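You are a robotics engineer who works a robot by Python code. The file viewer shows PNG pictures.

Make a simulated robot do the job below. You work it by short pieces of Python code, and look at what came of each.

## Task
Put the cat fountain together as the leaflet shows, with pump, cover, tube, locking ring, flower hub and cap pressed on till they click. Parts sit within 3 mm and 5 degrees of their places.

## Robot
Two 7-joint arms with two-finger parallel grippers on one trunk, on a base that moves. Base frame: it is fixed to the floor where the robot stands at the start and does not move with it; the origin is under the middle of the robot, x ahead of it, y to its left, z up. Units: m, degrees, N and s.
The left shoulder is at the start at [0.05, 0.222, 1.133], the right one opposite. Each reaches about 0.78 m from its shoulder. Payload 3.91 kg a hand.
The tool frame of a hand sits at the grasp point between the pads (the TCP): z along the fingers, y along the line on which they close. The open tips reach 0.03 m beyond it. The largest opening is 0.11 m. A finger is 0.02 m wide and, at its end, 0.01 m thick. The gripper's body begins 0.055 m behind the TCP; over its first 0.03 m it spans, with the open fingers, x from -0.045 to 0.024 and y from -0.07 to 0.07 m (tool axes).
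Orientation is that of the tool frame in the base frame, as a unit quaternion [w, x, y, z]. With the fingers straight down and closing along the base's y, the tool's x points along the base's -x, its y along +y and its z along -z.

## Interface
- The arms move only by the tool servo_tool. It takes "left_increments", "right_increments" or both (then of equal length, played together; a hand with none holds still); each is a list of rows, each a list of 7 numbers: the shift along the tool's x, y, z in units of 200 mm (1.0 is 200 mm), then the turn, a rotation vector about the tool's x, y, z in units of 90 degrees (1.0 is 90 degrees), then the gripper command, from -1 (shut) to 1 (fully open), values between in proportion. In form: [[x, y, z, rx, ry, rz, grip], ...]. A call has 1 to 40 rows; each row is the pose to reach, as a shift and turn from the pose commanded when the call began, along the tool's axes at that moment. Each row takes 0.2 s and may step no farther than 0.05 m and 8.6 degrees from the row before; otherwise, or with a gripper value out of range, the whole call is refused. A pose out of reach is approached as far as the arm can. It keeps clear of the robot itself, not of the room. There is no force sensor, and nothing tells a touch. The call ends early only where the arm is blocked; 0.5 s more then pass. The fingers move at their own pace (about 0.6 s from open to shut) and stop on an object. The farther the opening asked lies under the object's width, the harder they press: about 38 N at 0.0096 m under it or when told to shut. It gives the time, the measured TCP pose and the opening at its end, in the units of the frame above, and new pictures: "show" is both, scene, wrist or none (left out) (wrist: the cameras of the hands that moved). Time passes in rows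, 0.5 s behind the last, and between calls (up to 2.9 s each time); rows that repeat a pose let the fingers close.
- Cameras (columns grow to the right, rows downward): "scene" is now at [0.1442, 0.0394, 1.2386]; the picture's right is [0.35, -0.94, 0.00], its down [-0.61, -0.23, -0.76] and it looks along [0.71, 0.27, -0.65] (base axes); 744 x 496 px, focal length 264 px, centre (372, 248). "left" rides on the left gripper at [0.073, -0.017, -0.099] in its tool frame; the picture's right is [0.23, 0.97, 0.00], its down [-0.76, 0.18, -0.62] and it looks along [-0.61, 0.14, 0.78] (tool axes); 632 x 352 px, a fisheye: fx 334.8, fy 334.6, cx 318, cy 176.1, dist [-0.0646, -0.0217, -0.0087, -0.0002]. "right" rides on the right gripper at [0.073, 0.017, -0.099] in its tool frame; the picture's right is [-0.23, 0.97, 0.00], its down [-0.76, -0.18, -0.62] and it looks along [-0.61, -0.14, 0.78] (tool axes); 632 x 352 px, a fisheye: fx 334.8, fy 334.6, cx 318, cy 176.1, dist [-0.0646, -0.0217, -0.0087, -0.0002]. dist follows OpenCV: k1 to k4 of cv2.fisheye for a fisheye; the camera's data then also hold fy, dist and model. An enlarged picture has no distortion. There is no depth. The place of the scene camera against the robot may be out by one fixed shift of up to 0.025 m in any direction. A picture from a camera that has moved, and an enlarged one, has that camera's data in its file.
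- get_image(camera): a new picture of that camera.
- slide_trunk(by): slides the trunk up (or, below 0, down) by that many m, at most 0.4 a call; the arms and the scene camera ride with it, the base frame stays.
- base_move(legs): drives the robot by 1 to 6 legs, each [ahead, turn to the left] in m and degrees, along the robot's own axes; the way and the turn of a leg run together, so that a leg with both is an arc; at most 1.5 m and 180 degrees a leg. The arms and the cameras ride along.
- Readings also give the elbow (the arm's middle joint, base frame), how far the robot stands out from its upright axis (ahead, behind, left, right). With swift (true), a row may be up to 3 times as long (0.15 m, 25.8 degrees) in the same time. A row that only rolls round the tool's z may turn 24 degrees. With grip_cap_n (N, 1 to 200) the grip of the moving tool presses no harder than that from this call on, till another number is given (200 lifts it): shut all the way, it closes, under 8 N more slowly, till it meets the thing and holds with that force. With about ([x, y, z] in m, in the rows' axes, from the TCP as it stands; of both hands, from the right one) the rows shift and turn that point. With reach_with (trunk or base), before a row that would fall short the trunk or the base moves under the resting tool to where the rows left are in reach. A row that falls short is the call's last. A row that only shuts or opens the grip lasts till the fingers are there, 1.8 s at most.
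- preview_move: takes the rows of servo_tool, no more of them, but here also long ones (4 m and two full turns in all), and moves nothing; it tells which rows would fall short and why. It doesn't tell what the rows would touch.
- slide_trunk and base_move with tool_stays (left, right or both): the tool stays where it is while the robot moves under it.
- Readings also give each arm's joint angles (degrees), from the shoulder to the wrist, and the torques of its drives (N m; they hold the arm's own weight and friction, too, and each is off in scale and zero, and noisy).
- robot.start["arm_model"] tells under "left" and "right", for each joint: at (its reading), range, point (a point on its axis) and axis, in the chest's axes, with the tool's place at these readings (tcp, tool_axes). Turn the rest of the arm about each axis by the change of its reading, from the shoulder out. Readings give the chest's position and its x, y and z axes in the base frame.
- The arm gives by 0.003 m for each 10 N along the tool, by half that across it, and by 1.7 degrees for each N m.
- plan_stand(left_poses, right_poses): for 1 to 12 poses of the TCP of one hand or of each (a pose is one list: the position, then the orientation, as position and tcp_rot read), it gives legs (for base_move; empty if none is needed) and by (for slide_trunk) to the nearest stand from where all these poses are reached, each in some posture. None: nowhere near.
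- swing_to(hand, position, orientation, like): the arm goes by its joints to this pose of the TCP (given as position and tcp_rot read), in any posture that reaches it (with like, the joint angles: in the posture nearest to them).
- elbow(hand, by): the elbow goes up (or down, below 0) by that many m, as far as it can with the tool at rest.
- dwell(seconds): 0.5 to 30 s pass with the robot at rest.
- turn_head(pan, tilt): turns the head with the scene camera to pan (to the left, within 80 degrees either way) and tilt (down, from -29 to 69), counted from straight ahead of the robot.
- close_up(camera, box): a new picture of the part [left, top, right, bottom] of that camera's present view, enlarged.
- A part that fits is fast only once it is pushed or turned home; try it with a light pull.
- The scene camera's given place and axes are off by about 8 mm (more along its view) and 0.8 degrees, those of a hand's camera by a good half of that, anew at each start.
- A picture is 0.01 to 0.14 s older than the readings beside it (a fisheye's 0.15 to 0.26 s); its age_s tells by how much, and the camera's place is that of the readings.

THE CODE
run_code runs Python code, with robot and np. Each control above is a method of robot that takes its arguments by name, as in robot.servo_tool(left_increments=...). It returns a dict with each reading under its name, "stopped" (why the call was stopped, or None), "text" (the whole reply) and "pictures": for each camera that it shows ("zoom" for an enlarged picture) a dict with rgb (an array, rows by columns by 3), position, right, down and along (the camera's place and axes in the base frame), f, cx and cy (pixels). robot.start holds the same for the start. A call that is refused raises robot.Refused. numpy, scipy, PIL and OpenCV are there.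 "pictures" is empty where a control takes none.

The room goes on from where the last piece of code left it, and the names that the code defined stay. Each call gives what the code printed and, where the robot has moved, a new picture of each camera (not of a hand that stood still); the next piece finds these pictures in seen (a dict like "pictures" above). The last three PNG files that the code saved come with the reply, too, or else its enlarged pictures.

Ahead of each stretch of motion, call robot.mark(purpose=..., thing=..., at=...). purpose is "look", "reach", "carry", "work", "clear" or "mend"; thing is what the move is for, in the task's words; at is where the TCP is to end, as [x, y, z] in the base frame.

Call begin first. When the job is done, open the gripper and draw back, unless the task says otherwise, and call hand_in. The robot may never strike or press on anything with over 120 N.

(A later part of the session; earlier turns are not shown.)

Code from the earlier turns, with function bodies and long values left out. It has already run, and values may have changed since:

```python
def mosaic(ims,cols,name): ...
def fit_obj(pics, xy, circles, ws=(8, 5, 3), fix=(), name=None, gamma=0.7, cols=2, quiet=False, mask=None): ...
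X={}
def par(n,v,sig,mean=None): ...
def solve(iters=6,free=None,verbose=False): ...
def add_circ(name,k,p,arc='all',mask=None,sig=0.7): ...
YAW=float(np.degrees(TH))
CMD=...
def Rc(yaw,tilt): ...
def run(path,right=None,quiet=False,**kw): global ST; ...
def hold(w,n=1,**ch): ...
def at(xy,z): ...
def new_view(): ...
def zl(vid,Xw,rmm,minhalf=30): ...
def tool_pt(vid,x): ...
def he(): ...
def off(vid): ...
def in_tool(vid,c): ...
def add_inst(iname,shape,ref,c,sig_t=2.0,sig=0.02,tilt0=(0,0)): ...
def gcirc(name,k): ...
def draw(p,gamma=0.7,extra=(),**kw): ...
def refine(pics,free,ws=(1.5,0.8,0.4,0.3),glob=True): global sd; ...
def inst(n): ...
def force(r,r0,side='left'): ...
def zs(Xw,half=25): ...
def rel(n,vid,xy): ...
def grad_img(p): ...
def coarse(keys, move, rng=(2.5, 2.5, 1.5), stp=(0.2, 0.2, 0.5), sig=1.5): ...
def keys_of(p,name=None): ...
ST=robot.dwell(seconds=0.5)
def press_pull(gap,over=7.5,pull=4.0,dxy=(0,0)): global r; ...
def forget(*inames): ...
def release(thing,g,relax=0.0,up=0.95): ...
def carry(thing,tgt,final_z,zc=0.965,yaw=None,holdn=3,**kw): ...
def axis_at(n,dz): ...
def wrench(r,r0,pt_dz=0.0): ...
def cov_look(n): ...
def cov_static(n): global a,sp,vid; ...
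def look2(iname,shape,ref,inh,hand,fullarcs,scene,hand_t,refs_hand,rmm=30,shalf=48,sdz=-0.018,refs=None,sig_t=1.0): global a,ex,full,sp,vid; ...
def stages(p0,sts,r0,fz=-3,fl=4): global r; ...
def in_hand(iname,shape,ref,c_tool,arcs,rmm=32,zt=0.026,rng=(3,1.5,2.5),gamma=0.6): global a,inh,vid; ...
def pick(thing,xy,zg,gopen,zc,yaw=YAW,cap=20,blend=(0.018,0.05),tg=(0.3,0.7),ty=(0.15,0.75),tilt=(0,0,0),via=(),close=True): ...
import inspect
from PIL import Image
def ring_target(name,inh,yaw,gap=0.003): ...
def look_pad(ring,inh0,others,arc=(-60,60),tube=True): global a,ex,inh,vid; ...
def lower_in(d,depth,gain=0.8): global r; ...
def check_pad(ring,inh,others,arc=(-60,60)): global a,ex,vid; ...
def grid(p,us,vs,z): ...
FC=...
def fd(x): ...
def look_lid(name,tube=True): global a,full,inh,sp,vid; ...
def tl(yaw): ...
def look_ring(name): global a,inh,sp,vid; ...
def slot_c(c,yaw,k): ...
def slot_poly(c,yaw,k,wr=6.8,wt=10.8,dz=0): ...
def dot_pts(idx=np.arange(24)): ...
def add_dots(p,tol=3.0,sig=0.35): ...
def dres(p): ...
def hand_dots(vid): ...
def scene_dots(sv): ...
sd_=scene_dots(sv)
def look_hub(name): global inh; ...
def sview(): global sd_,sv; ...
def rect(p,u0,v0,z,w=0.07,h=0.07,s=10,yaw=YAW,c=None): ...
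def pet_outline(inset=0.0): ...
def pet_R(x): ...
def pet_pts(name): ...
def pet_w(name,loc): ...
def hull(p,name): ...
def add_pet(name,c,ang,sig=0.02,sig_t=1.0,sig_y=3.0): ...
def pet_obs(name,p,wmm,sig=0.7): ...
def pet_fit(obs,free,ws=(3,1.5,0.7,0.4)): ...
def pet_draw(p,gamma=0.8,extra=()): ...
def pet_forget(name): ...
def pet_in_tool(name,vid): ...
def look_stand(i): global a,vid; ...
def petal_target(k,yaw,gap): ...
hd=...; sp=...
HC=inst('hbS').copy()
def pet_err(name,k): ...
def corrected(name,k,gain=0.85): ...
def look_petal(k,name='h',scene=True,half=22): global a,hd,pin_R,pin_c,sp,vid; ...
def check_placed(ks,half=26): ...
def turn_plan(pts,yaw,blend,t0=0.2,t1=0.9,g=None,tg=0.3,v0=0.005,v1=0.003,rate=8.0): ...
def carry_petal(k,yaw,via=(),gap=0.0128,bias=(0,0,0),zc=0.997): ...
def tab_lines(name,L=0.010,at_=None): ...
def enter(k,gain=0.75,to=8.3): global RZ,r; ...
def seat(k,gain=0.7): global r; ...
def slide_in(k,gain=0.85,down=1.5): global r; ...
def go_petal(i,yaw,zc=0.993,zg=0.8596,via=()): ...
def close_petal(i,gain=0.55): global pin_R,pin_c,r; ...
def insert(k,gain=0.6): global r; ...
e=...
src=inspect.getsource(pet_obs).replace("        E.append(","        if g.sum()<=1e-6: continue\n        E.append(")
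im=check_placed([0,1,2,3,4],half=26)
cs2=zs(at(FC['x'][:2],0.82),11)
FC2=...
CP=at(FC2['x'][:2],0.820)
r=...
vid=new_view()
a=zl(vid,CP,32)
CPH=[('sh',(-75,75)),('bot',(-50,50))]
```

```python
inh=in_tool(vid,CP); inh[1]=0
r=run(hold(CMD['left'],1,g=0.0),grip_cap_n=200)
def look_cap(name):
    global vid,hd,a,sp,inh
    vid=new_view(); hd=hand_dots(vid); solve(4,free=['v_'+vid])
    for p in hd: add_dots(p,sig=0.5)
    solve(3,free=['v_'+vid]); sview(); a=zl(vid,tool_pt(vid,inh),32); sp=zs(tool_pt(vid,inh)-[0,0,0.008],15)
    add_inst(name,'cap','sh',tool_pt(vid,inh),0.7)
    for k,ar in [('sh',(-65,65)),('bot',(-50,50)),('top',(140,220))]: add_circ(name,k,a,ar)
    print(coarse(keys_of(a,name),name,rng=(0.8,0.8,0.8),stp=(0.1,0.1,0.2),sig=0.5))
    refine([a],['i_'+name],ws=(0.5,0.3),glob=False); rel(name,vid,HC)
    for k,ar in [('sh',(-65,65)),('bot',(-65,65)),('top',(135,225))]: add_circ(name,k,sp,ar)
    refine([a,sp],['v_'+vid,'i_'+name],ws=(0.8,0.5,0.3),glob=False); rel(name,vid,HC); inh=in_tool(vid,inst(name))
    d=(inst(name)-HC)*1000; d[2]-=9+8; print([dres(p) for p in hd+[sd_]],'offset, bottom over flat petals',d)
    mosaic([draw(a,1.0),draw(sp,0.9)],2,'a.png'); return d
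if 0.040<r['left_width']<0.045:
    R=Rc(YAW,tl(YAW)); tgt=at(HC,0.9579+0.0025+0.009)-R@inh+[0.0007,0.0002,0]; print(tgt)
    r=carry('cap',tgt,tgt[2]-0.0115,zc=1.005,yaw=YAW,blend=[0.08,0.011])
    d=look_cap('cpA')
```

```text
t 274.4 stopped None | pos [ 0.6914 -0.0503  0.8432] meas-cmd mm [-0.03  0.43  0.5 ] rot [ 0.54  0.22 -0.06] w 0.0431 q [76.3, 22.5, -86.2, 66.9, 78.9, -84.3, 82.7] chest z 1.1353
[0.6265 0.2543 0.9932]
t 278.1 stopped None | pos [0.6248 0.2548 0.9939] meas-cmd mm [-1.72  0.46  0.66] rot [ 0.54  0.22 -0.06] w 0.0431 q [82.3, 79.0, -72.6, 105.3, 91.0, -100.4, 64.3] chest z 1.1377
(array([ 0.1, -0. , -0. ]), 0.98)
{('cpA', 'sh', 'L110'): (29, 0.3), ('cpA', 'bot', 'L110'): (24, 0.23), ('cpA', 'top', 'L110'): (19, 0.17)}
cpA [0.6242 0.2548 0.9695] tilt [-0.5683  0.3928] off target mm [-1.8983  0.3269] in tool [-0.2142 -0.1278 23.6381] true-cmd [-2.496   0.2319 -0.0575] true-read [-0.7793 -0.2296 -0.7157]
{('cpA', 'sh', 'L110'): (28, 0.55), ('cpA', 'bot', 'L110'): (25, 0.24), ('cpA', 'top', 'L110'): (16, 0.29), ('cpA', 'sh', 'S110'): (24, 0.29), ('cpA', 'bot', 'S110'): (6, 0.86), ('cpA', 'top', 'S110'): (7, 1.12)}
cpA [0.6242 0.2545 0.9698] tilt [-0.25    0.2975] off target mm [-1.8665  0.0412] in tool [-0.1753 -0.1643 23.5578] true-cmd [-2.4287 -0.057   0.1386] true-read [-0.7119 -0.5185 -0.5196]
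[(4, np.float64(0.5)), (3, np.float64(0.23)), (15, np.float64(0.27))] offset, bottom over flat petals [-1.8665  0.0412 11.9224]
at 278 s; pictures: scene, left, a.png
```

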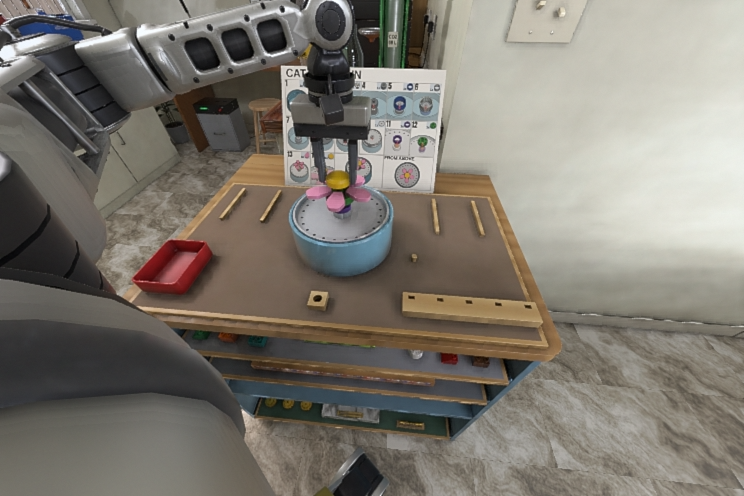

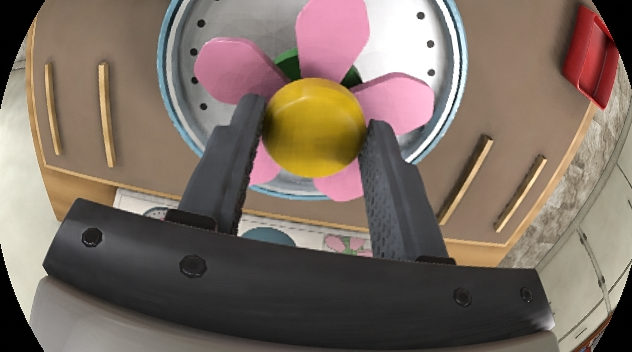

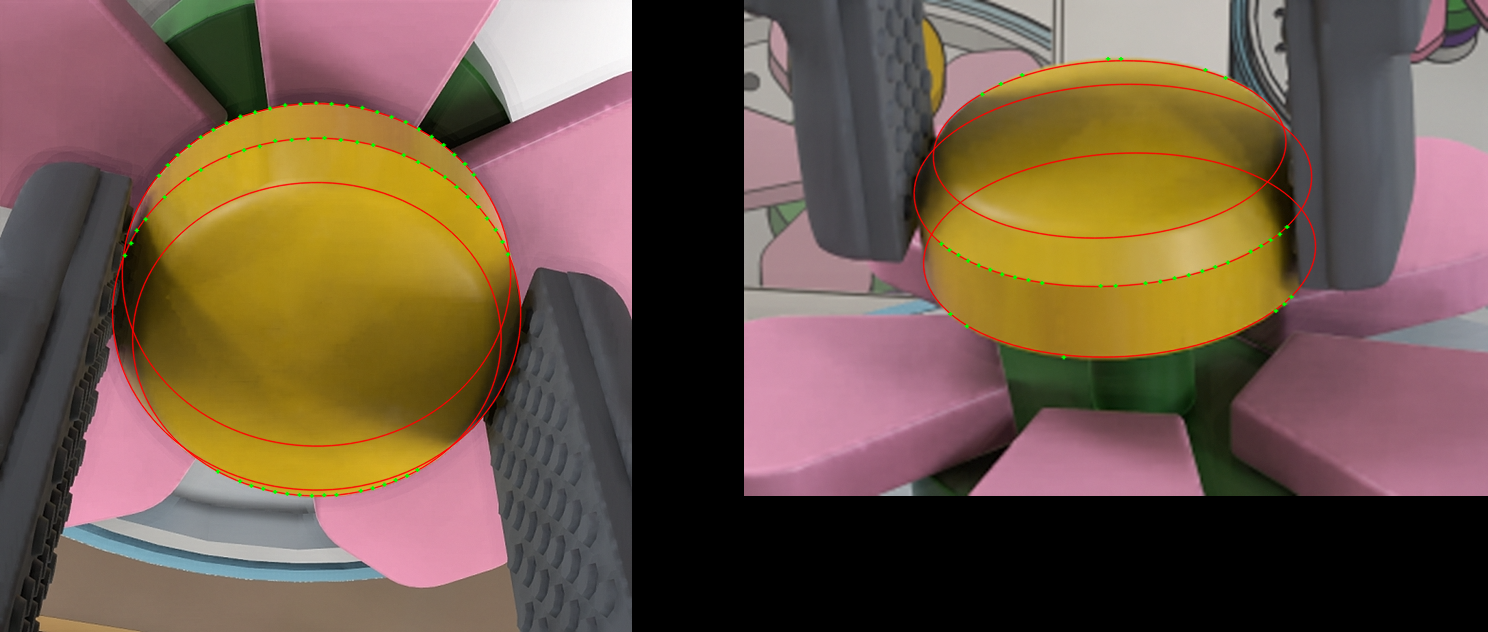

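```python
RZ=ST; w=dict(CMD['left']); p0=w['p']+[0.0014,0,0]
r=run([dict(w,p=p0-[0,0,z/1000]) for z in (0.5,2.3,4.2,4.2,4.2)]); print(force(r,RZ))
d=look_cap('cpB')
```

```text
t 279.2 stopped None | pos [0.6289 0.2543 0.9893] meas-cmd mm [ 0.98 -0.04  0.26] rot [ 0.54  0.22 -0.06] w 0.0431 q [81.9, 78.5, -72.8, 104.6, 90.6, -99.9, 64.0] chest z 1.1377
[-0.   0.  -1.2]
(array([ 0.1,  0.1, -0. ]), 0.98)
{('cpB', 'sh', 'L111'): (28, 0.29), ('cpB', 'bot', 'L111'): (20, 0.29), ('cpB', 'top', 'L111'): (17, 0.13)}
cpB [0.6276 0.2546 0.9662] tilt [-0.5614  0.4308] off target mm [1.5258 0.1427] in tool [-0.2456 -0.1413 23.7387] true-cmd [-0.5076  0.0486  0.9373] true-read [-1.4908  0.0871  0.6791]
{('cpB', 'sh', 'L111'): (23, 0.47), ('cpB', 'bot', 'L111'): (24, 0.2), ('cpB', 'top', 'L111'): (14, 0.28), ('cpB', 'sh', 'S111'): (27, 0.2), ('cpB', 'bot', 'S111'): (6, 2.0), ('cpB', 'top', 'S111'): (14, 0.65)}
cpB [0.6276 0.2544 0.9663] tilt [-0.2546 -0.0016] off target mm [ 1.535  -0.0219] in tool [-0.2712 -0.1721 23.8006] true-cmd [-0.5412 -0.1326  1.0909] true-read [-1.5245 -0.0941  0.8326]
[(4, np.float64(0.32)), (3, np.float64(0.16)), (15, np.float64(0.27))] offset, bottom over flat petals [ 1.535  -0.0219  8.4316]
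at 279 s; pictures: scene, left, a.png
```

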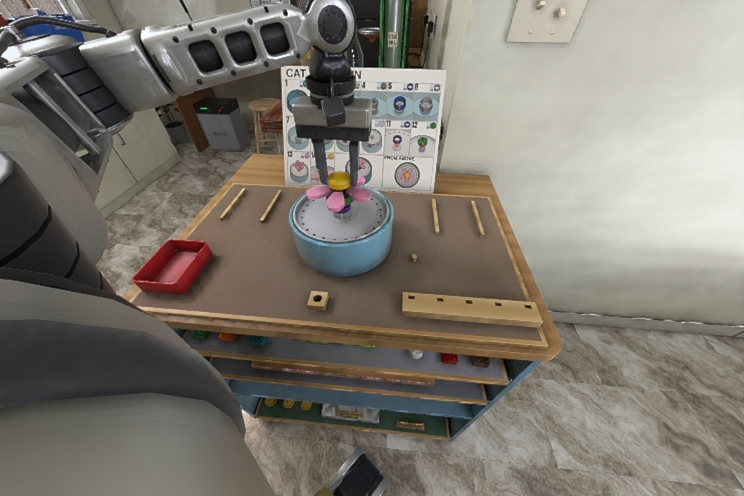

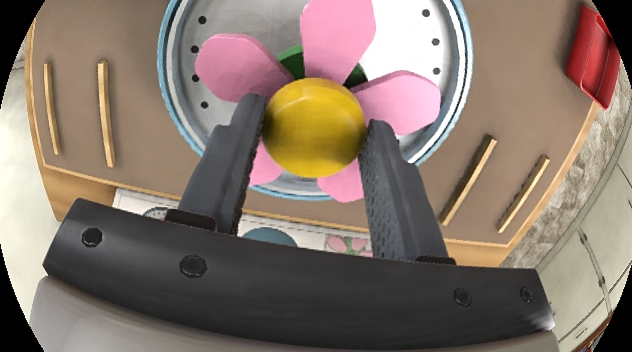

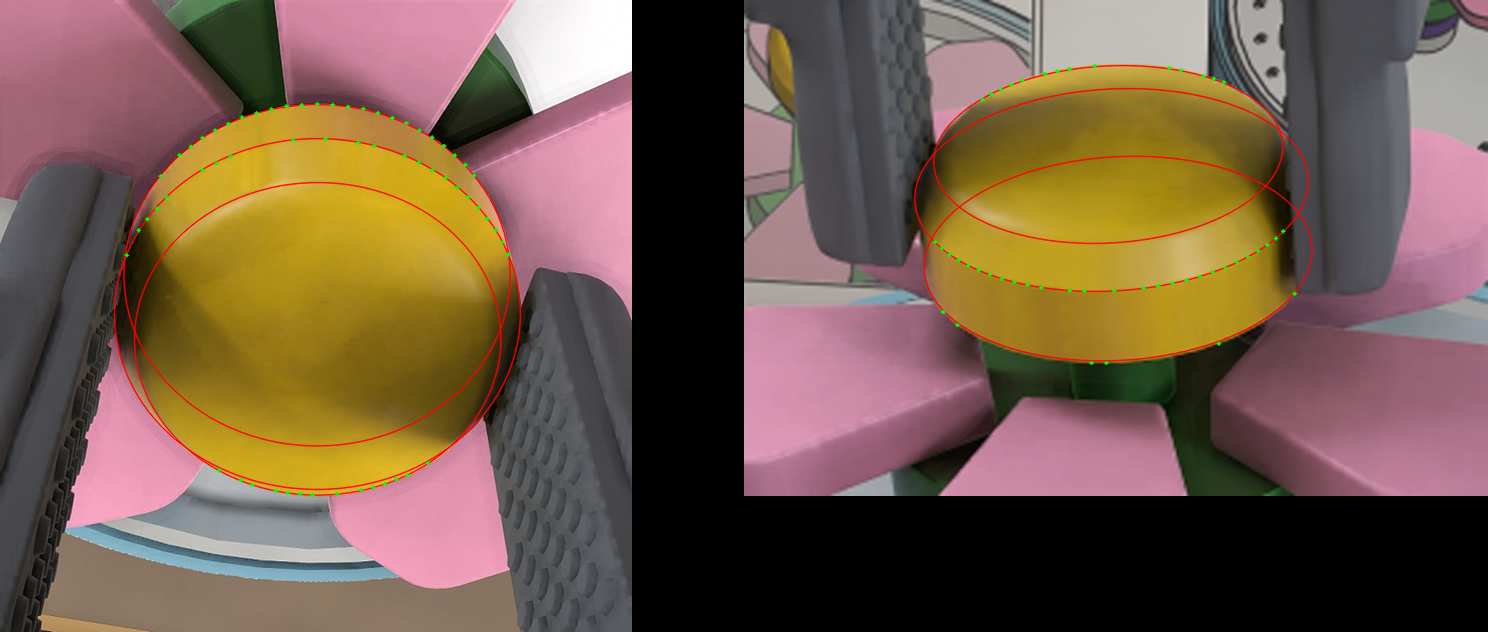

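```python
w=dict(CMD['left']); p0=w['p']+[-0.0008,0,0]
r=run([dict(w,p=p0-[0,0,z/1000]) for z in (0,0.8,2.0,2.0,2.0)]); print(force(r,RZ))
d=look_cap('cpC')
```

```text
t 280.3 stopped None | pos [0.6269 0.254  0.9874] meas-cmd mm [-0.22 -0.34  0.36] rot [ 0.54  0.22 -0.06] w 0.0431 q [81.6, 78.8, -72.9, 104.9, 90.5, -99.5, 64.1] chest z 1.1377
[ 0.2 -0.2 -1.7]
(array([ 0.1,  0.1, -0. ]), 0.98)
{('cpC', 'sh', 'L112'): (28, 0.39), ('cpC', 'bot', 'L112'): (21, 0.27), ('cpC', 'top', 'L112'): (17, 0.19)}
cpC [0.6265 0.255  0.9647] tilt [-0.5846  0.3464] off target mm [0.4602 0.5787] in tool [-0.2408 -0.1386 23.7235] true-cmd [-0.768   0.4802  1.426 ] true-read [-0.5513  0.8186  1.0678]
{('cpC', 'sh', 'L112'): (24, 0.37), ('cpC', 'bot', 'L112'): (22, 0.49), ('cpC', 'top', 'L112'): (18, 0.3), ('cpC', 'sh', 'S112'): (22, 0.33), ('cpC', 'bot', 'S112'): (3, 0.72), ('cpC', 'top', 'S112'): (16, 0.15)}
cpC [0.6266 0.2549 0.9643] tilt [-0.0098  0.0103] off target mm [0.5555 0.5133] in tool [-0.3967 -0.1305 24.0807] true-cmd [-0.8369  0.3045  1.2911] true-read [-0.6202  0.643   0.9329]
[(4, np.float64(0.59)), (3, np.float64(0.28)), (15, np.float64(0.28))] offset, bottom over flat petals [0.5555 0.5133 6.3526]
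at 280 s; pictures: scene, a.png
```

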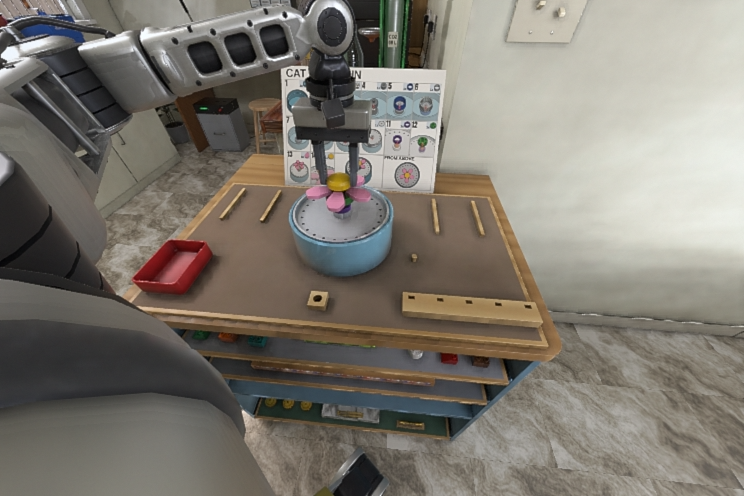

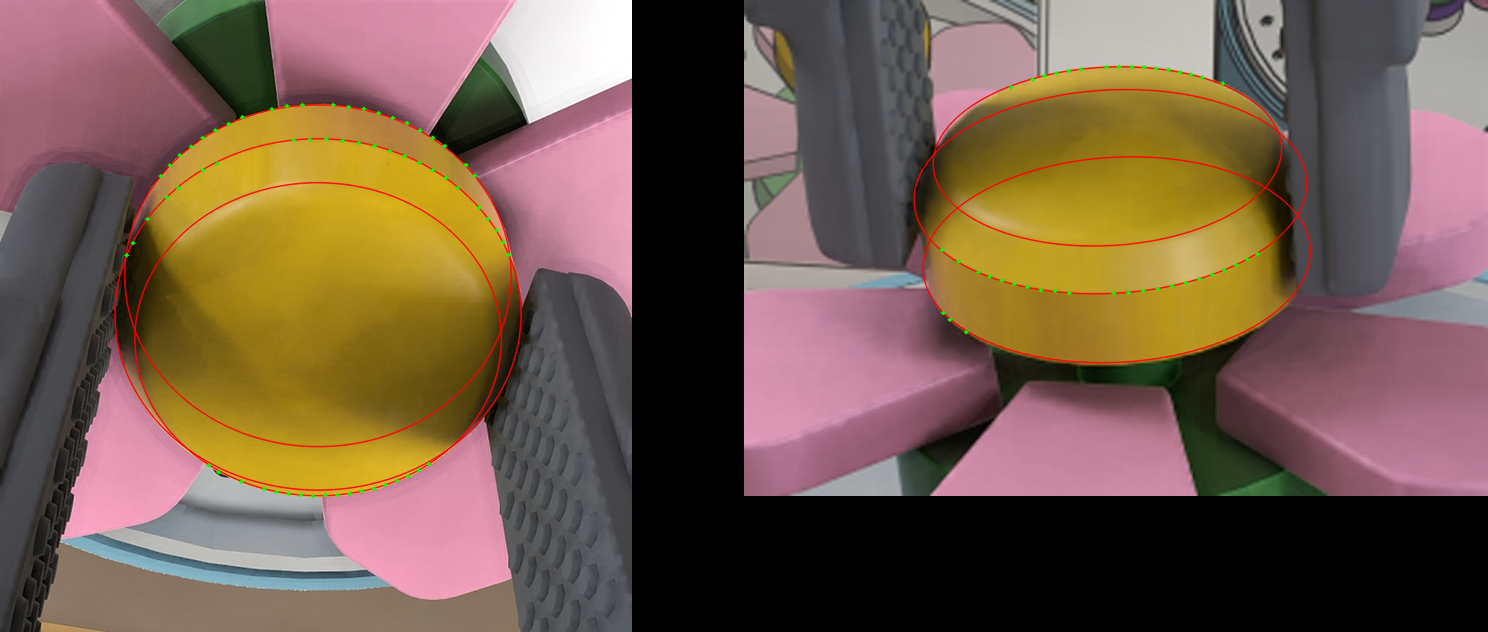

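```python
w=dict(CMD['left']); p0=w['p']+[-0.00025,-0.0003,0]
robot.mark(purpose='work',thing='cap',at=[float(p0[0]),float(p0[1]),float(p0[2]-0.0064)])
r=run([dict(w,p=p0-[0,0,z/1000]) for z in (2.5,5,7.5,10.5,13.5,15.5,15.5,15.5)]); print(force(r,RZ))
d=look_cap('cpD')
im=check_placed([0,1,2,3,4],half=26); Image.fromarray(im).resize((1488,992),Image.LANCZOS).save('b.png')
```

```text
t 282.0 stopped None | pos [0.6255 0.2551 0.9814] meas-cmd mm [-1.37  1.06  9.86] rot [ 0.47 -0.03 -0.06] w 0.0431 q [80.5, 79.0, -73.1, 105.0, 89.9, -98.1, 63.9] chest z 1.138
[  2.   -0.  -20.4]
(array([ 0.1,  0.1, -0. ]), 0.97)
{('cpD', 'sh', 'L113'): (22, 0.3), ('cpD', 'bot', 'L113'): (24, 0.27), ('cpD', 'top', 'L113'): (16, 0.26)}
cpD [0.6266 0.2547 0.9581] tilt [-0.6417  0.4974] off target mm [0.5043 0.2218] in tool [-0.1974 -0.1226 23.5711] true-cmd [-0.5315  0.4843 10.0908] true-read [ 0.8353 -0.5772  0.2325]
{('cpD', 'sh', 'L113'): (15, 0.6), ('cpD', 'bot', 'L113'): (21, 0.33), ('cpD', 'top', 'L113'): (12, 0.27), ('cpD', 'sh', 'S113'): (23, 0.26), ('cpD', 'bot', 'S113'): (4, 1.23), ('cpD', 'top', 'S113'): (11, 0.38)}
cpD [0.6266 0.2544 0.9581] tilt [-0.4614 -0.0051] off target mm [0.5836 0.0188] in tool [-0.2181 -0.1482 23.6008] true-cmd [-0.4704  0.2498 10.175 ] true-read [ 0.8964 -0.8117  0.3168]
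[(4, np.float64(0.23)), (4, np.float64(0.28)), (15, np.float64(0.32))] offset, bottom over flat petals [0.5836 0.0188 0.2162]
{('f0', 'S113'): (66, 0.12), ('f1', 'S113'): (93, 0.08), ('f2', 'S113'): (48, 0.09), ('f3', 'S113'): (9, 0.04), ('f4', 'S113'): (84, 0.08)}
tab-slot mm [ 0.12 -0.06 -0.06] radial -0.09 tang 0.10 yaw err 0.58 tilt [ 0.54 -0.95]
 droop deg 1.09
tab-slot mm [ 0.59 -0.56  0.03] radial 0.59 tang 0.56 yaw err 0.17 tilt [1.81 0.51]
 droop deg 1.84
tab-slot mm [-0.06 -0.18  0.65] radial -0.01 tang -0.19 yaw err -0.29 tilt [-0.01  2.41]
 droop deg 2.32
tab-slot mm [-0.07 -0.11 -0.03] radial -0.13 tang -0.00 yaw err 0.49 tilt [-0.83  0.33]
 droop deg 0.88
tab-slot mm [-0.19  0.16  0.17] radial 0.24 tang 0.04 yaw err 0.68 tilt [-1.19 -0.47]
 droop deg 1.21
at 282 s; pictures: scene, left, a.png, b.png
```

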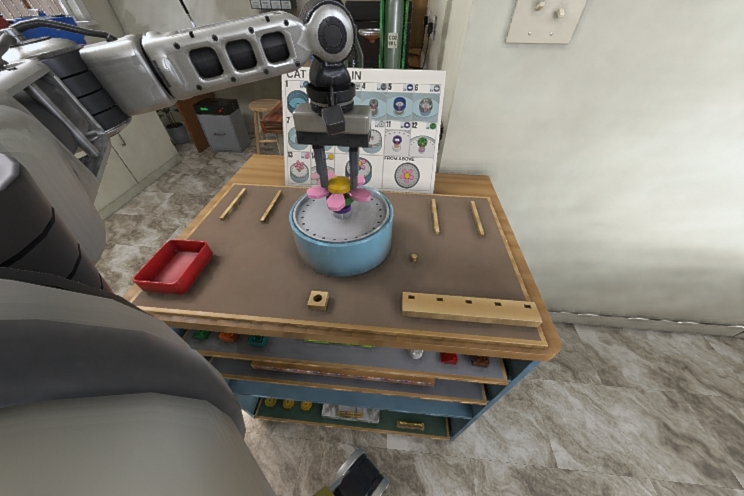

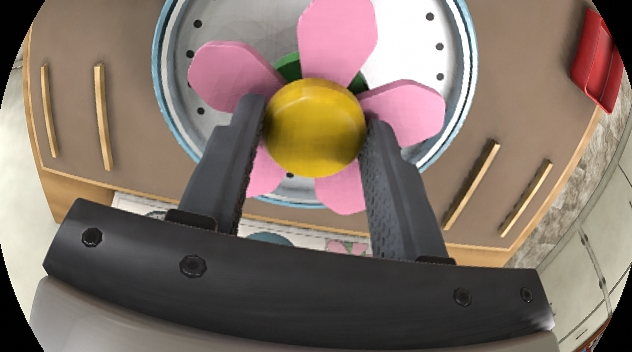

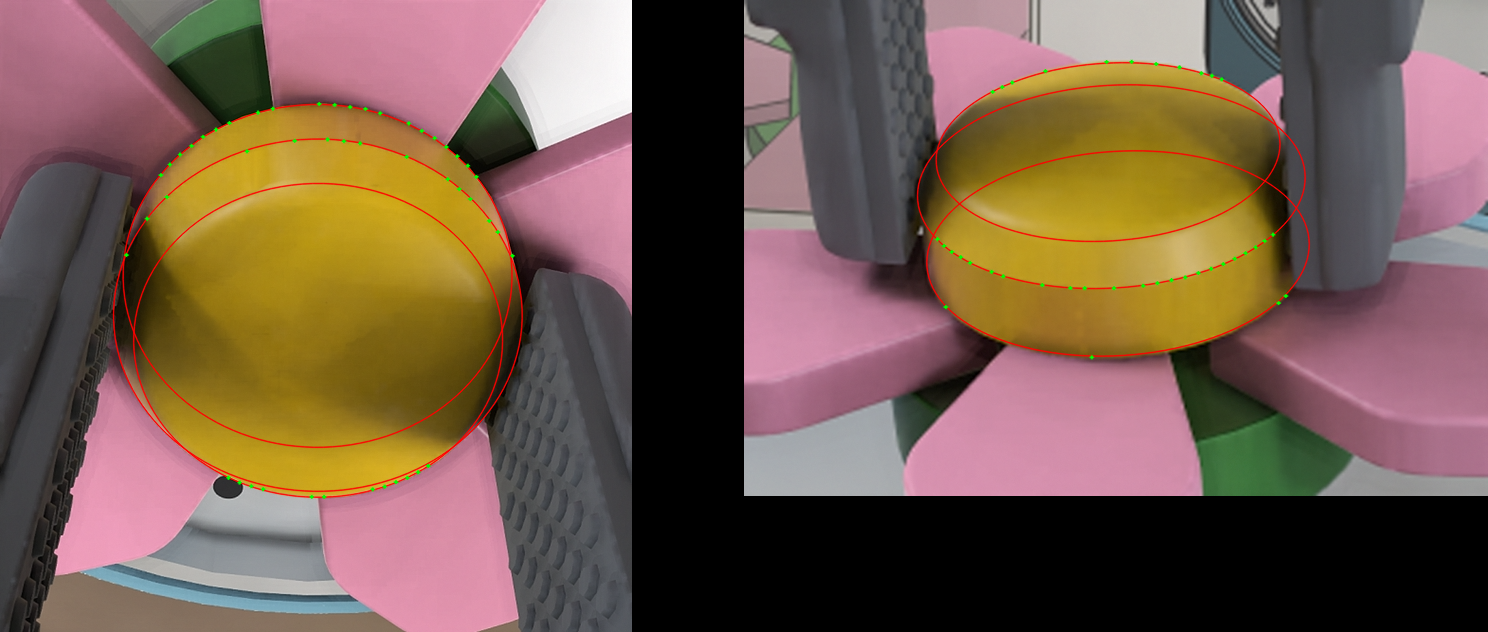

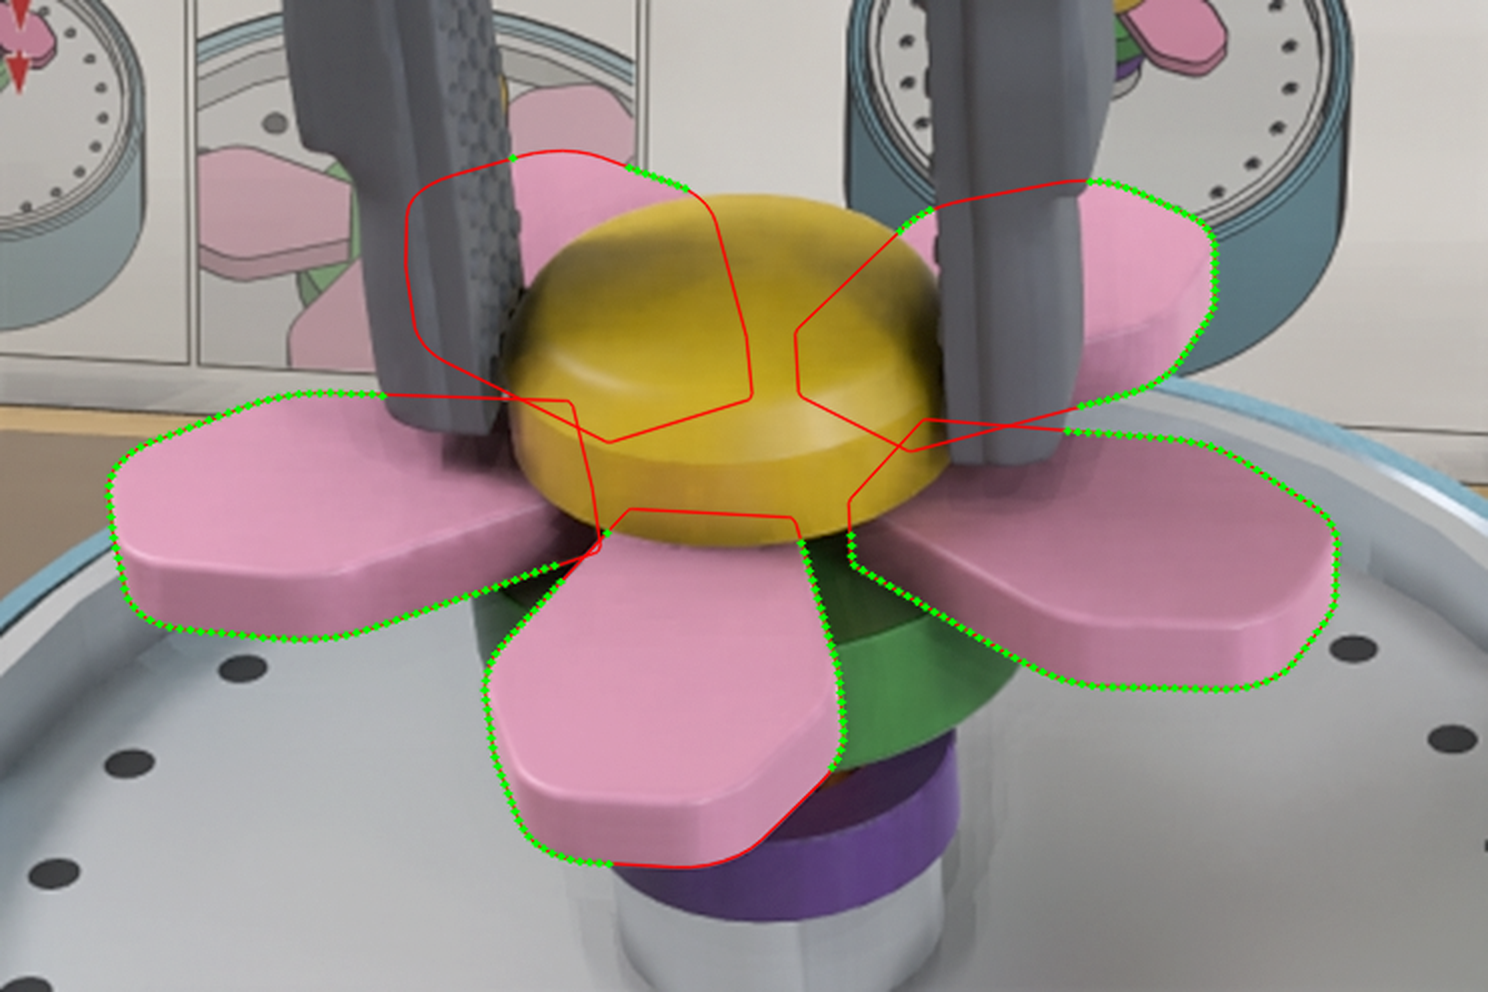

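```python
rp=ST; w=dict(CMD['left'])
r=run([dict(w,p=w['p']+[-0.0002,0,z/1000]) for z in (4.5,8.5,11.2,11.2,11.2)]); print('pull',force(r,RZ),(r['left_position'][2]-rp['left_position'][2])*1000)
d=look_cap('cpE')
```

```text
t 283.3 stopped None | pos [0.6263 0.2536 0.984 ] meas-cmd mm [-0.37 -0.44  1.26] rot [ 0.52  0.33 -0.17] w 0.0431 q [80.8, 78.9, -72.7, 105.2, 90.3, -99.0, 64.2] chest z 1.138
pull [-0.6  0.2  0.7] 2.5999999999999357
(array([ 0.1,  0.1, -0. ]), 0.98)
{('cpE', 'sh', 'L114'): (26, 0.43), ('cpE', 'bot', 'L114'): (24, 0.28), ('cpE', 'top', 'L114'): (14, 0.18)}
cpE [0.6256 0.2542 0.9606] tilt [-0.6529  0.5342] off target mm [-0.466  -0.2335] in tool [-0.2341 -0.1381 23.6738] true-cmd [-1.2102  0.0024  1.4969] true-read [-0.8435  0.4409  0.2386]
{('cpE', 'sh', 'L114'): (23, 0.49), ('cpE', 'bot', 'L114'): (25, 0.3), ('cpE', 'top', 'L114'): (15, 0.48), ('cpE', 'sh', 'S114'): (24, 0.34), ('cpE', 'bot', 'S114'): (7, 1.33), ('cpE', 'top', 'S114'): (5, 0.76)}
cpE [0.6256 0.2541 0.9607] tilt [-0.0385  0.6783] off target mm [-0.4414 -0.3336] in tool [-0.2159 -0.1632 23.628 ] true-cmd [-1.1667 -0.0829  1.5938] true-read [-0.8     0.3556  0.3356]
[(4, np.float64(0.28)), (4, np.float64(0.23)), (15, np.float64(0.27))] offset, bottom over flat petals [-0.4414 -0.3336  2.8067]
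at 283 s; pictures: scene, a.png
```

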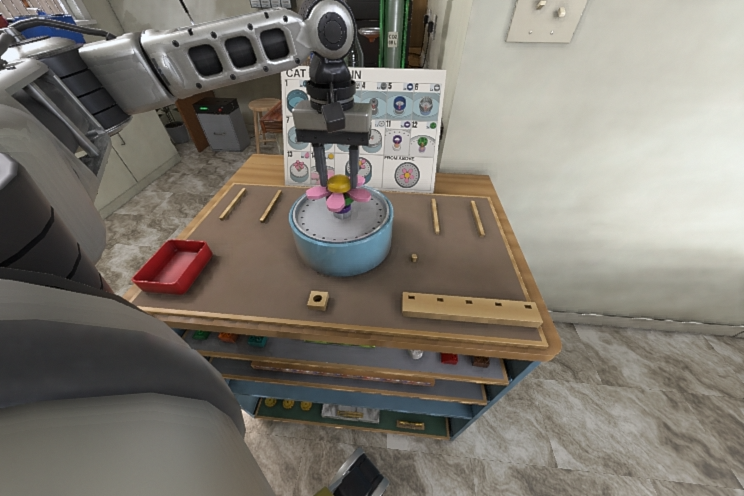

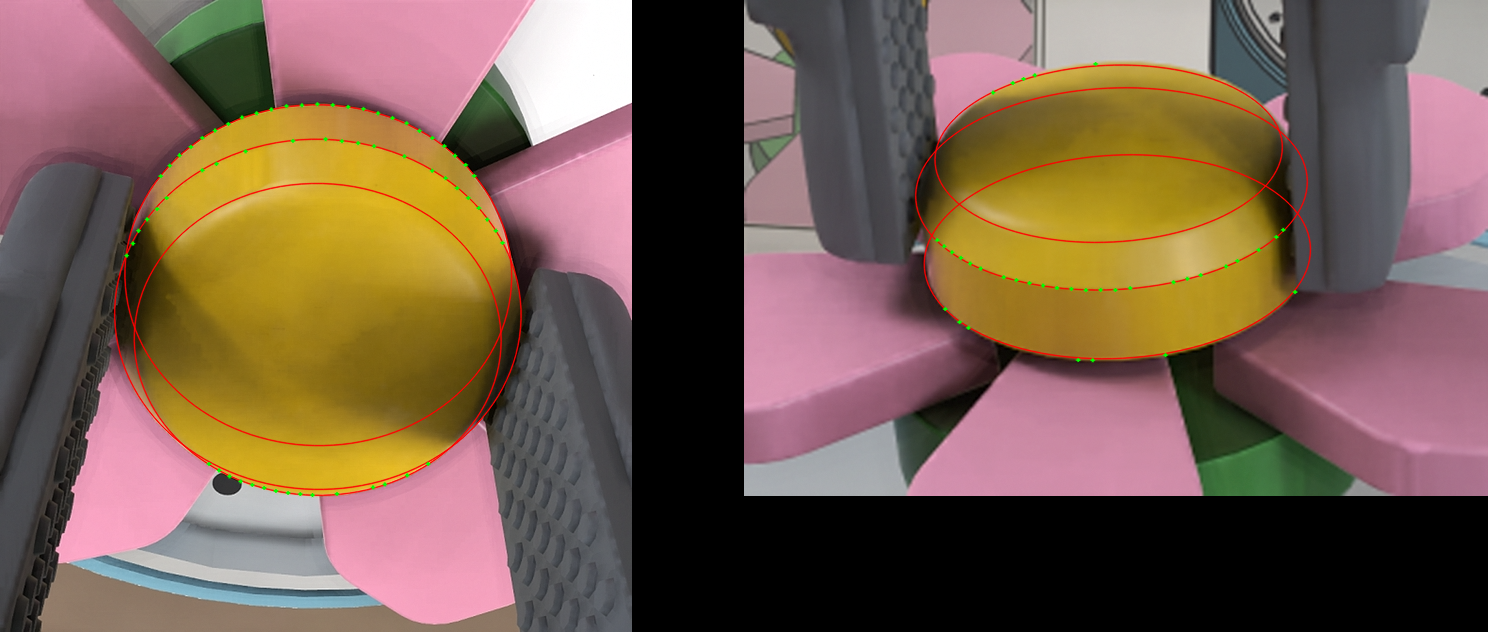

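```python
im=check_placed([0,1,2,3,4],half=26)
p=zs(HC-[0,0,0.015],16)
add_inst('hbT','hub','top',HC,0.3,sig=[0.0005,0.0005,0.003]); add_circ('hbT','top',p,(20,55)); add_circ('hbT','bot',p,(20,55))
add_inst('rnT','ring','top',inst('rnD'),0.3,sig=[0.0005,0.0005,0.003]); add_circ('rnT','bot',p,(-10,65))
refine([p],['i_hbT','i_rnT'],ws=(2,1,0.5,0.3),glob=False); print((inst('hbT')-HC)*1000,(inst('rnT')-inst('rnD'))*1000)
mosaic([im,draw(p)],2,'a.png')
```

```text
{('f0', 'S114'): (70, 0.13), ('f1', 'S114'): (97, 0.08), ('f2', 'S114'): (48, 0.14), ('f3', 'S114'): (2, 0.18), ('f4', 'S114'): (92, 0.09)}
tab-slot mm [ 0.17  0.33 -0.59] radial -0.28 tang -0.25 yaw err 0.44 tilt [ 3.06 -2.97]
 droop deg 3.89
tab-slot mm [ 0.65 -0.37 -0.12] radial 0.40 tang 0.63 yaw err 0.26 tilt [4.12 0.33]
 droop deg 4.13
tab-slot mm [-0.21 -0.06  0.84] radial -0.19 tang -0.12 yaw err -0.38 tilt [0.71 3.86]
 droop deg 3.92
tab-slot mm [-0.27 -0.16 -0.31] radial -0.28 tang 0.14 yaw err 0.63 tilt [-1.4   1.29]
 droop deg 1.87
tab-slot mm [-0.33  0.43  0.2 ] radial 0.54 tang -0.02 yaw err 0.90 tilt [-3.19 -2.47]
 droop deg 4.03
{('hbT', 'top', 'S114'): (6, 0.39), ('hbT', 'bot', 'S114'): (6, 0.28), ('rnT', 'bot', 'S114'): (14, 0.16)}
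[-0.1503  0.1475 -0.1585] [ 0.0696 -0.1118 -0.0025]
at 283 s; pictures: a.png
```

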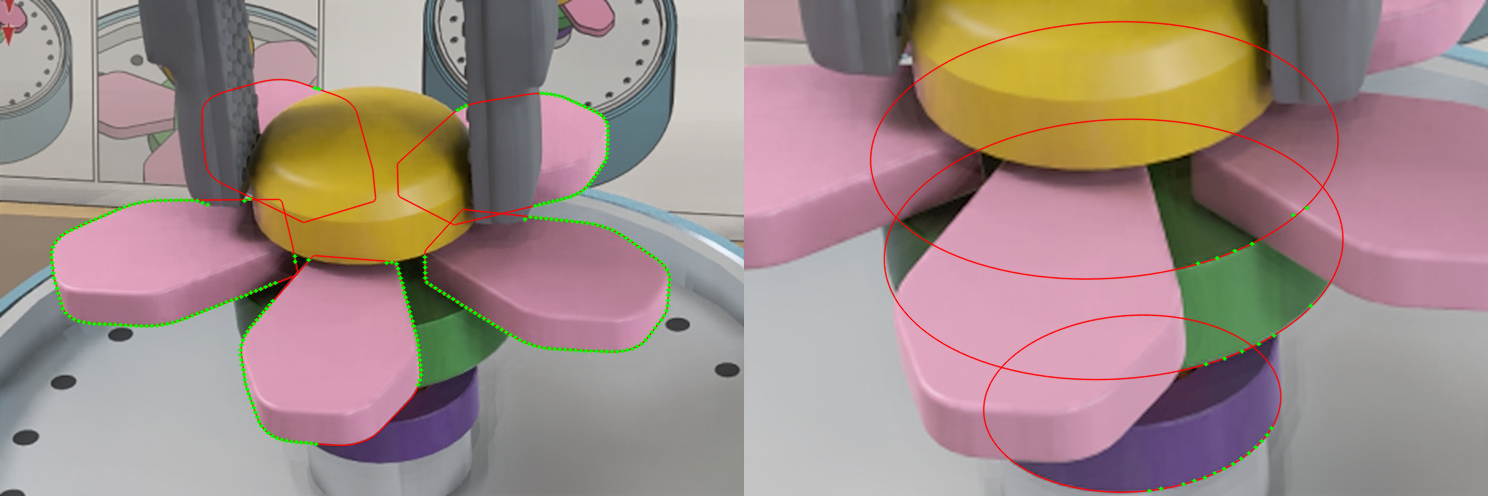

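```python
w=dict(CMD['left']); p0=w['p']+[0.0002,0.0002,0]
robot.mark(purpose='mend',thing='cap',at=[float(p0[0]),float(p0[1]),float(p0[2]-0.0026)])
r=run([dict(w,p=p0+[0,0,z/1000]) for z in (3,6.5,8.8,8.8,8.8)]); print(force(r,RZ))
d=look_cap('cpF')
```

```text
t 284.3 stopped None | pos [0.6273 0.2533 0.9923] meas-cmd mm [ 0.43 -0.94  0.76] rot [ 0.52  0.33 -0.17] w 0.0431 q [81.5, 78.6, -72.1, 105.0, 90.7, -100.2, 64.2] chest z 1.138
[-0.   0.2 -1. ]
(array([ 0.1,  0.1, -0. ]), 0.98)
{('cpF', 'sh', 'L115'): (27, 0.36), ('cpF', 'bot', 'L115'): (24, 0.3), ('cpF', 'top', 'L115'): (19, 0.13)}
cpF [0.6262 0.2539 0.9678] tilt [-0.6478  0.5305] off target mm [ 0.1393 -0.4857] in tool [-0.2386 -0.1391 23.6786] true-cmd [-0.8024 -0.466  -0.0814] true-read [-1.2357  0.4725 -0.8397]
{('cpF', 'sh', 'L115'): (24, 0.7), ('cpF', 'bot', 'L115'): (24, 0.26), ('cpF', 'top', 'L115'): (16, 0.28), ('cpF', 'sh', 'S115'): (23, 0.28), ('cpF', 'bot', 'S115'): (7, 1.23), ('cpF', 'top', 'S115'): (14, 0.45)}
cpF [0.6261 0.2538 0.9679] tilt [-0.2224  0.1448] off target mm [ 0.093  -0.6152] in tool [-0.2567 -0.1416 23.7344] true-cmd [-0.8834 -0.6338  0.0612] true-read [-1.3167  0.3047 -0.697 ]
[(4, np.float64(0.27)), (3, np.float64(0.17)), (15, np.float64(0.27))] offset, bottom over flat petals [ 0.093  -0.6152  9.9683]
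at 284 s; pictures: scene, left, a.png
```

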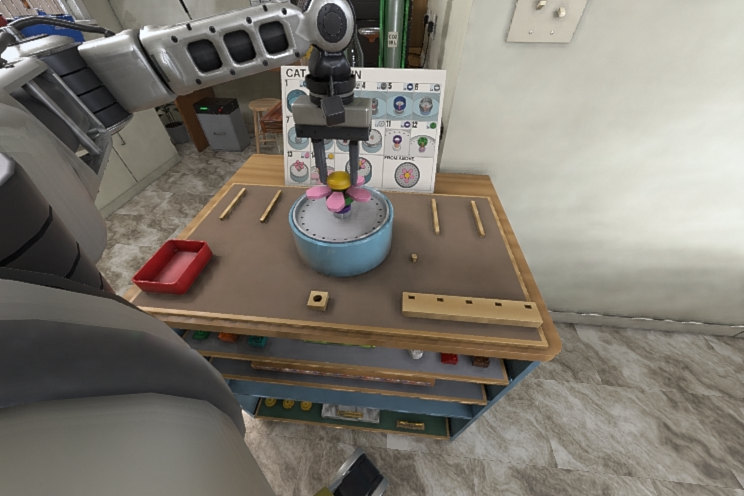

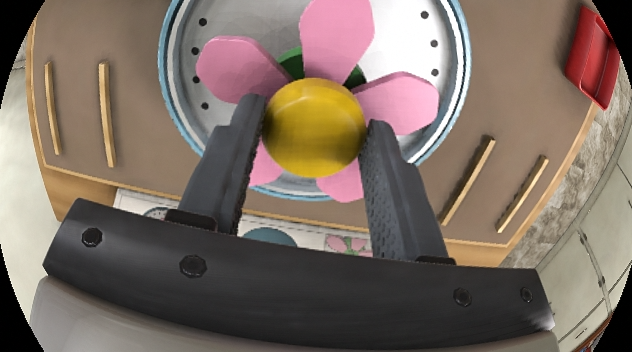

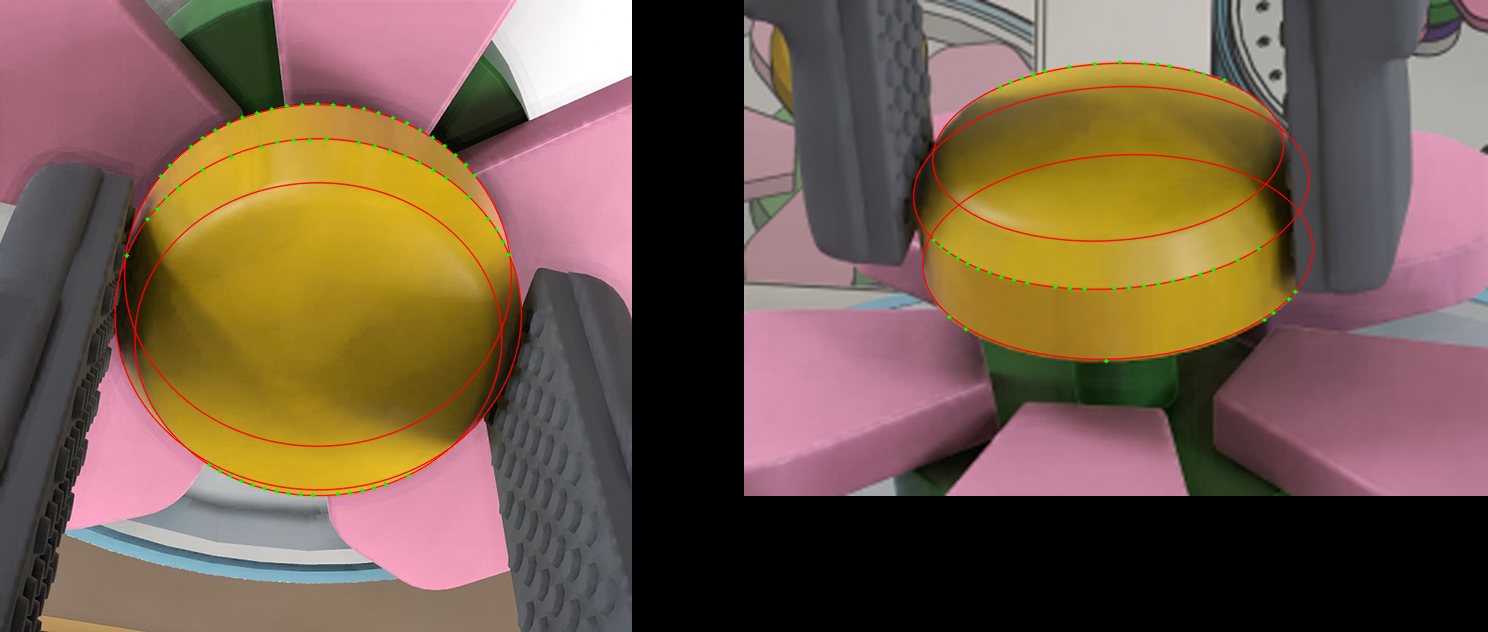

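```python
RZ=ST; w=dict(CMD['left']); p0=w['p']+[-0.0001,0.0003,0]
robot.mark(purpose='work',thing='cap',at=[float(p0[0]),float(p0[1]),float(p0[2]-0.0098)])
ok=stages(p0,[(1,2.6,4.8)],RZ,fl=3); print(ok)
if ok:
    r=run([dict(w,p=p0-[0,0,z/1000]) for z in (7.5,10.5,13.5,16.5,19.5,22.5,22.5,22.5)]); print(force(r,RZ))
else: r=run(hold(CMD['left'],1))
d=look_cap('cpH')
im=check_placed([0,1,2,3,4],half=26)
p=zs(HC-[0,0,0.015],16); forget('hbT','rnT')
add_inst('hbT','hub','top',HC,0.3,sig=[0.001,0.001,0.003]); add_circ('hbT','top',p,(20,55)); add_circ('hbT','bot',p,(20,55))
refine([p],['i_hbT'],ws=(2,1,0.5,0.3),glob=False); print((inst('hbT')-HC)*1000); mosaic([im,draw(p)],2,'b.png')
```

```text
t 285.2 stopped None | pos [0.6259 0.2542 0.9867] meas-cmd mm [-0.87 -0.34 -0.04] rot [ 0.52  0.33 -0.17] w 0.0431 q [81.0, 78.9, -72.3, 105.1, 90.5, -99.5, 64.1] chest z 1.138
[-0.   0.1 -0.4]
True
t 286.9 stopped None | pos [0.6268 0.2543 0.9814] meas-cmd mm [ 0.03 -0.24 12.36] rot [ 0.51 -0.25 -0.06] w 0.0431 q [79.9, 79.0, -72.5, 105.2, 89.6, -98.0, 64.1] chest z 1.1385
[  2.   -2.  -24.8]
(array([ 0.2,  0.1, -0. ]), 0.96)
{('cpH', 'sh', 'L116'): (26, 0.27), ('cpH', 'bot', 'L116'): (22, 0.42), ('cpH', 'top', 'L116'): (18, 0.28)}
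cpH [0.6265 0.2543 0.958 ] tilt [-0.4089  0.6399] off target mm [ 0.4852 -0.1611] in tool [-0.2323 -0.1591 23.4392] true-cmd [-0.582  -0.3908 12.4146] true-read [-0.6153 -0.1523  0.0563]
{('cpH', 'sh', 'L116'): (20, 0.62), ('cpH', 'bot', 'L116'): (21, 0.29), ('cpH', 'top', 'L116'): (14, 0.36), ('cpH', 'sh', 'S116'): (28, 0.28), ('cpH', 'bot', 'S116'): (5, 0.93), ('cpH', 'top', 'S116'): (14, 0.5)}
cpH [0.6266 0.254  0.9581] tilt [0.0655 0.2816] off target mm [ 0.5901 -0.3972] in tool [-0.2726 -0.2002 23.5003] true-cmd [-0.5197 -0.6572 12.5312] true-read [-0.5529 -0.4187  0.173 ]
[(4, np.float64(0.38)), (4, np.float64(0.34)), (15, np.float64(0.35))] offset, bottom over flat petals [ 0.5901 -0.3972  0.174 ]
{('f0', 'S116'): (65, 0.11), ('f1', 'S116'): (93, 0.08), ('f2', 'S116'): (48, 0.11), ('f3', 'S116'): (9, 0.04), ('f4', 'S116'): (84, 0.08)}
tab-slot mm [ 0.25 -0.26 -0.22] radial -0.13 tang 0.34 yaw err 0.61 tilt [ 1.2  -1.35]
 droop deg 1.70
tab-slot mm [ 0.66 -0.77 -0.21] radial 0.81 tang 0.62 yaw err 0.45 tilt [2.05 0.48]
 droop deg 2.08
tab-slot mm [ 0.03 -0.33  0.48] radial 0.11 tang -0.31 yaw err -0.51 tilt [0.24 1.94]
 droop deg 1.93
tab-slot mm [-0.01 -0.19 -0.07] radial -0.17 tang -0.09 yaw err 0.10 tilt [-1.13  0.27]
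 droop deg 1.09
tab-slot mm [-0.05  0.02  0.1 ] radial 0.05 tang 0.03 yaw err 0.76 tilt [-1.19 -0.76]
 droop deg 1.40
{('hbT', 'top', 'S116'): (5, 0.23), ('hbT', 'bot', 'S116'): (4, 0.24)}
[ 0.1761 -0.1551 -0.1293]
at 287 s; pictures: scene, left, a.png, b.png
```

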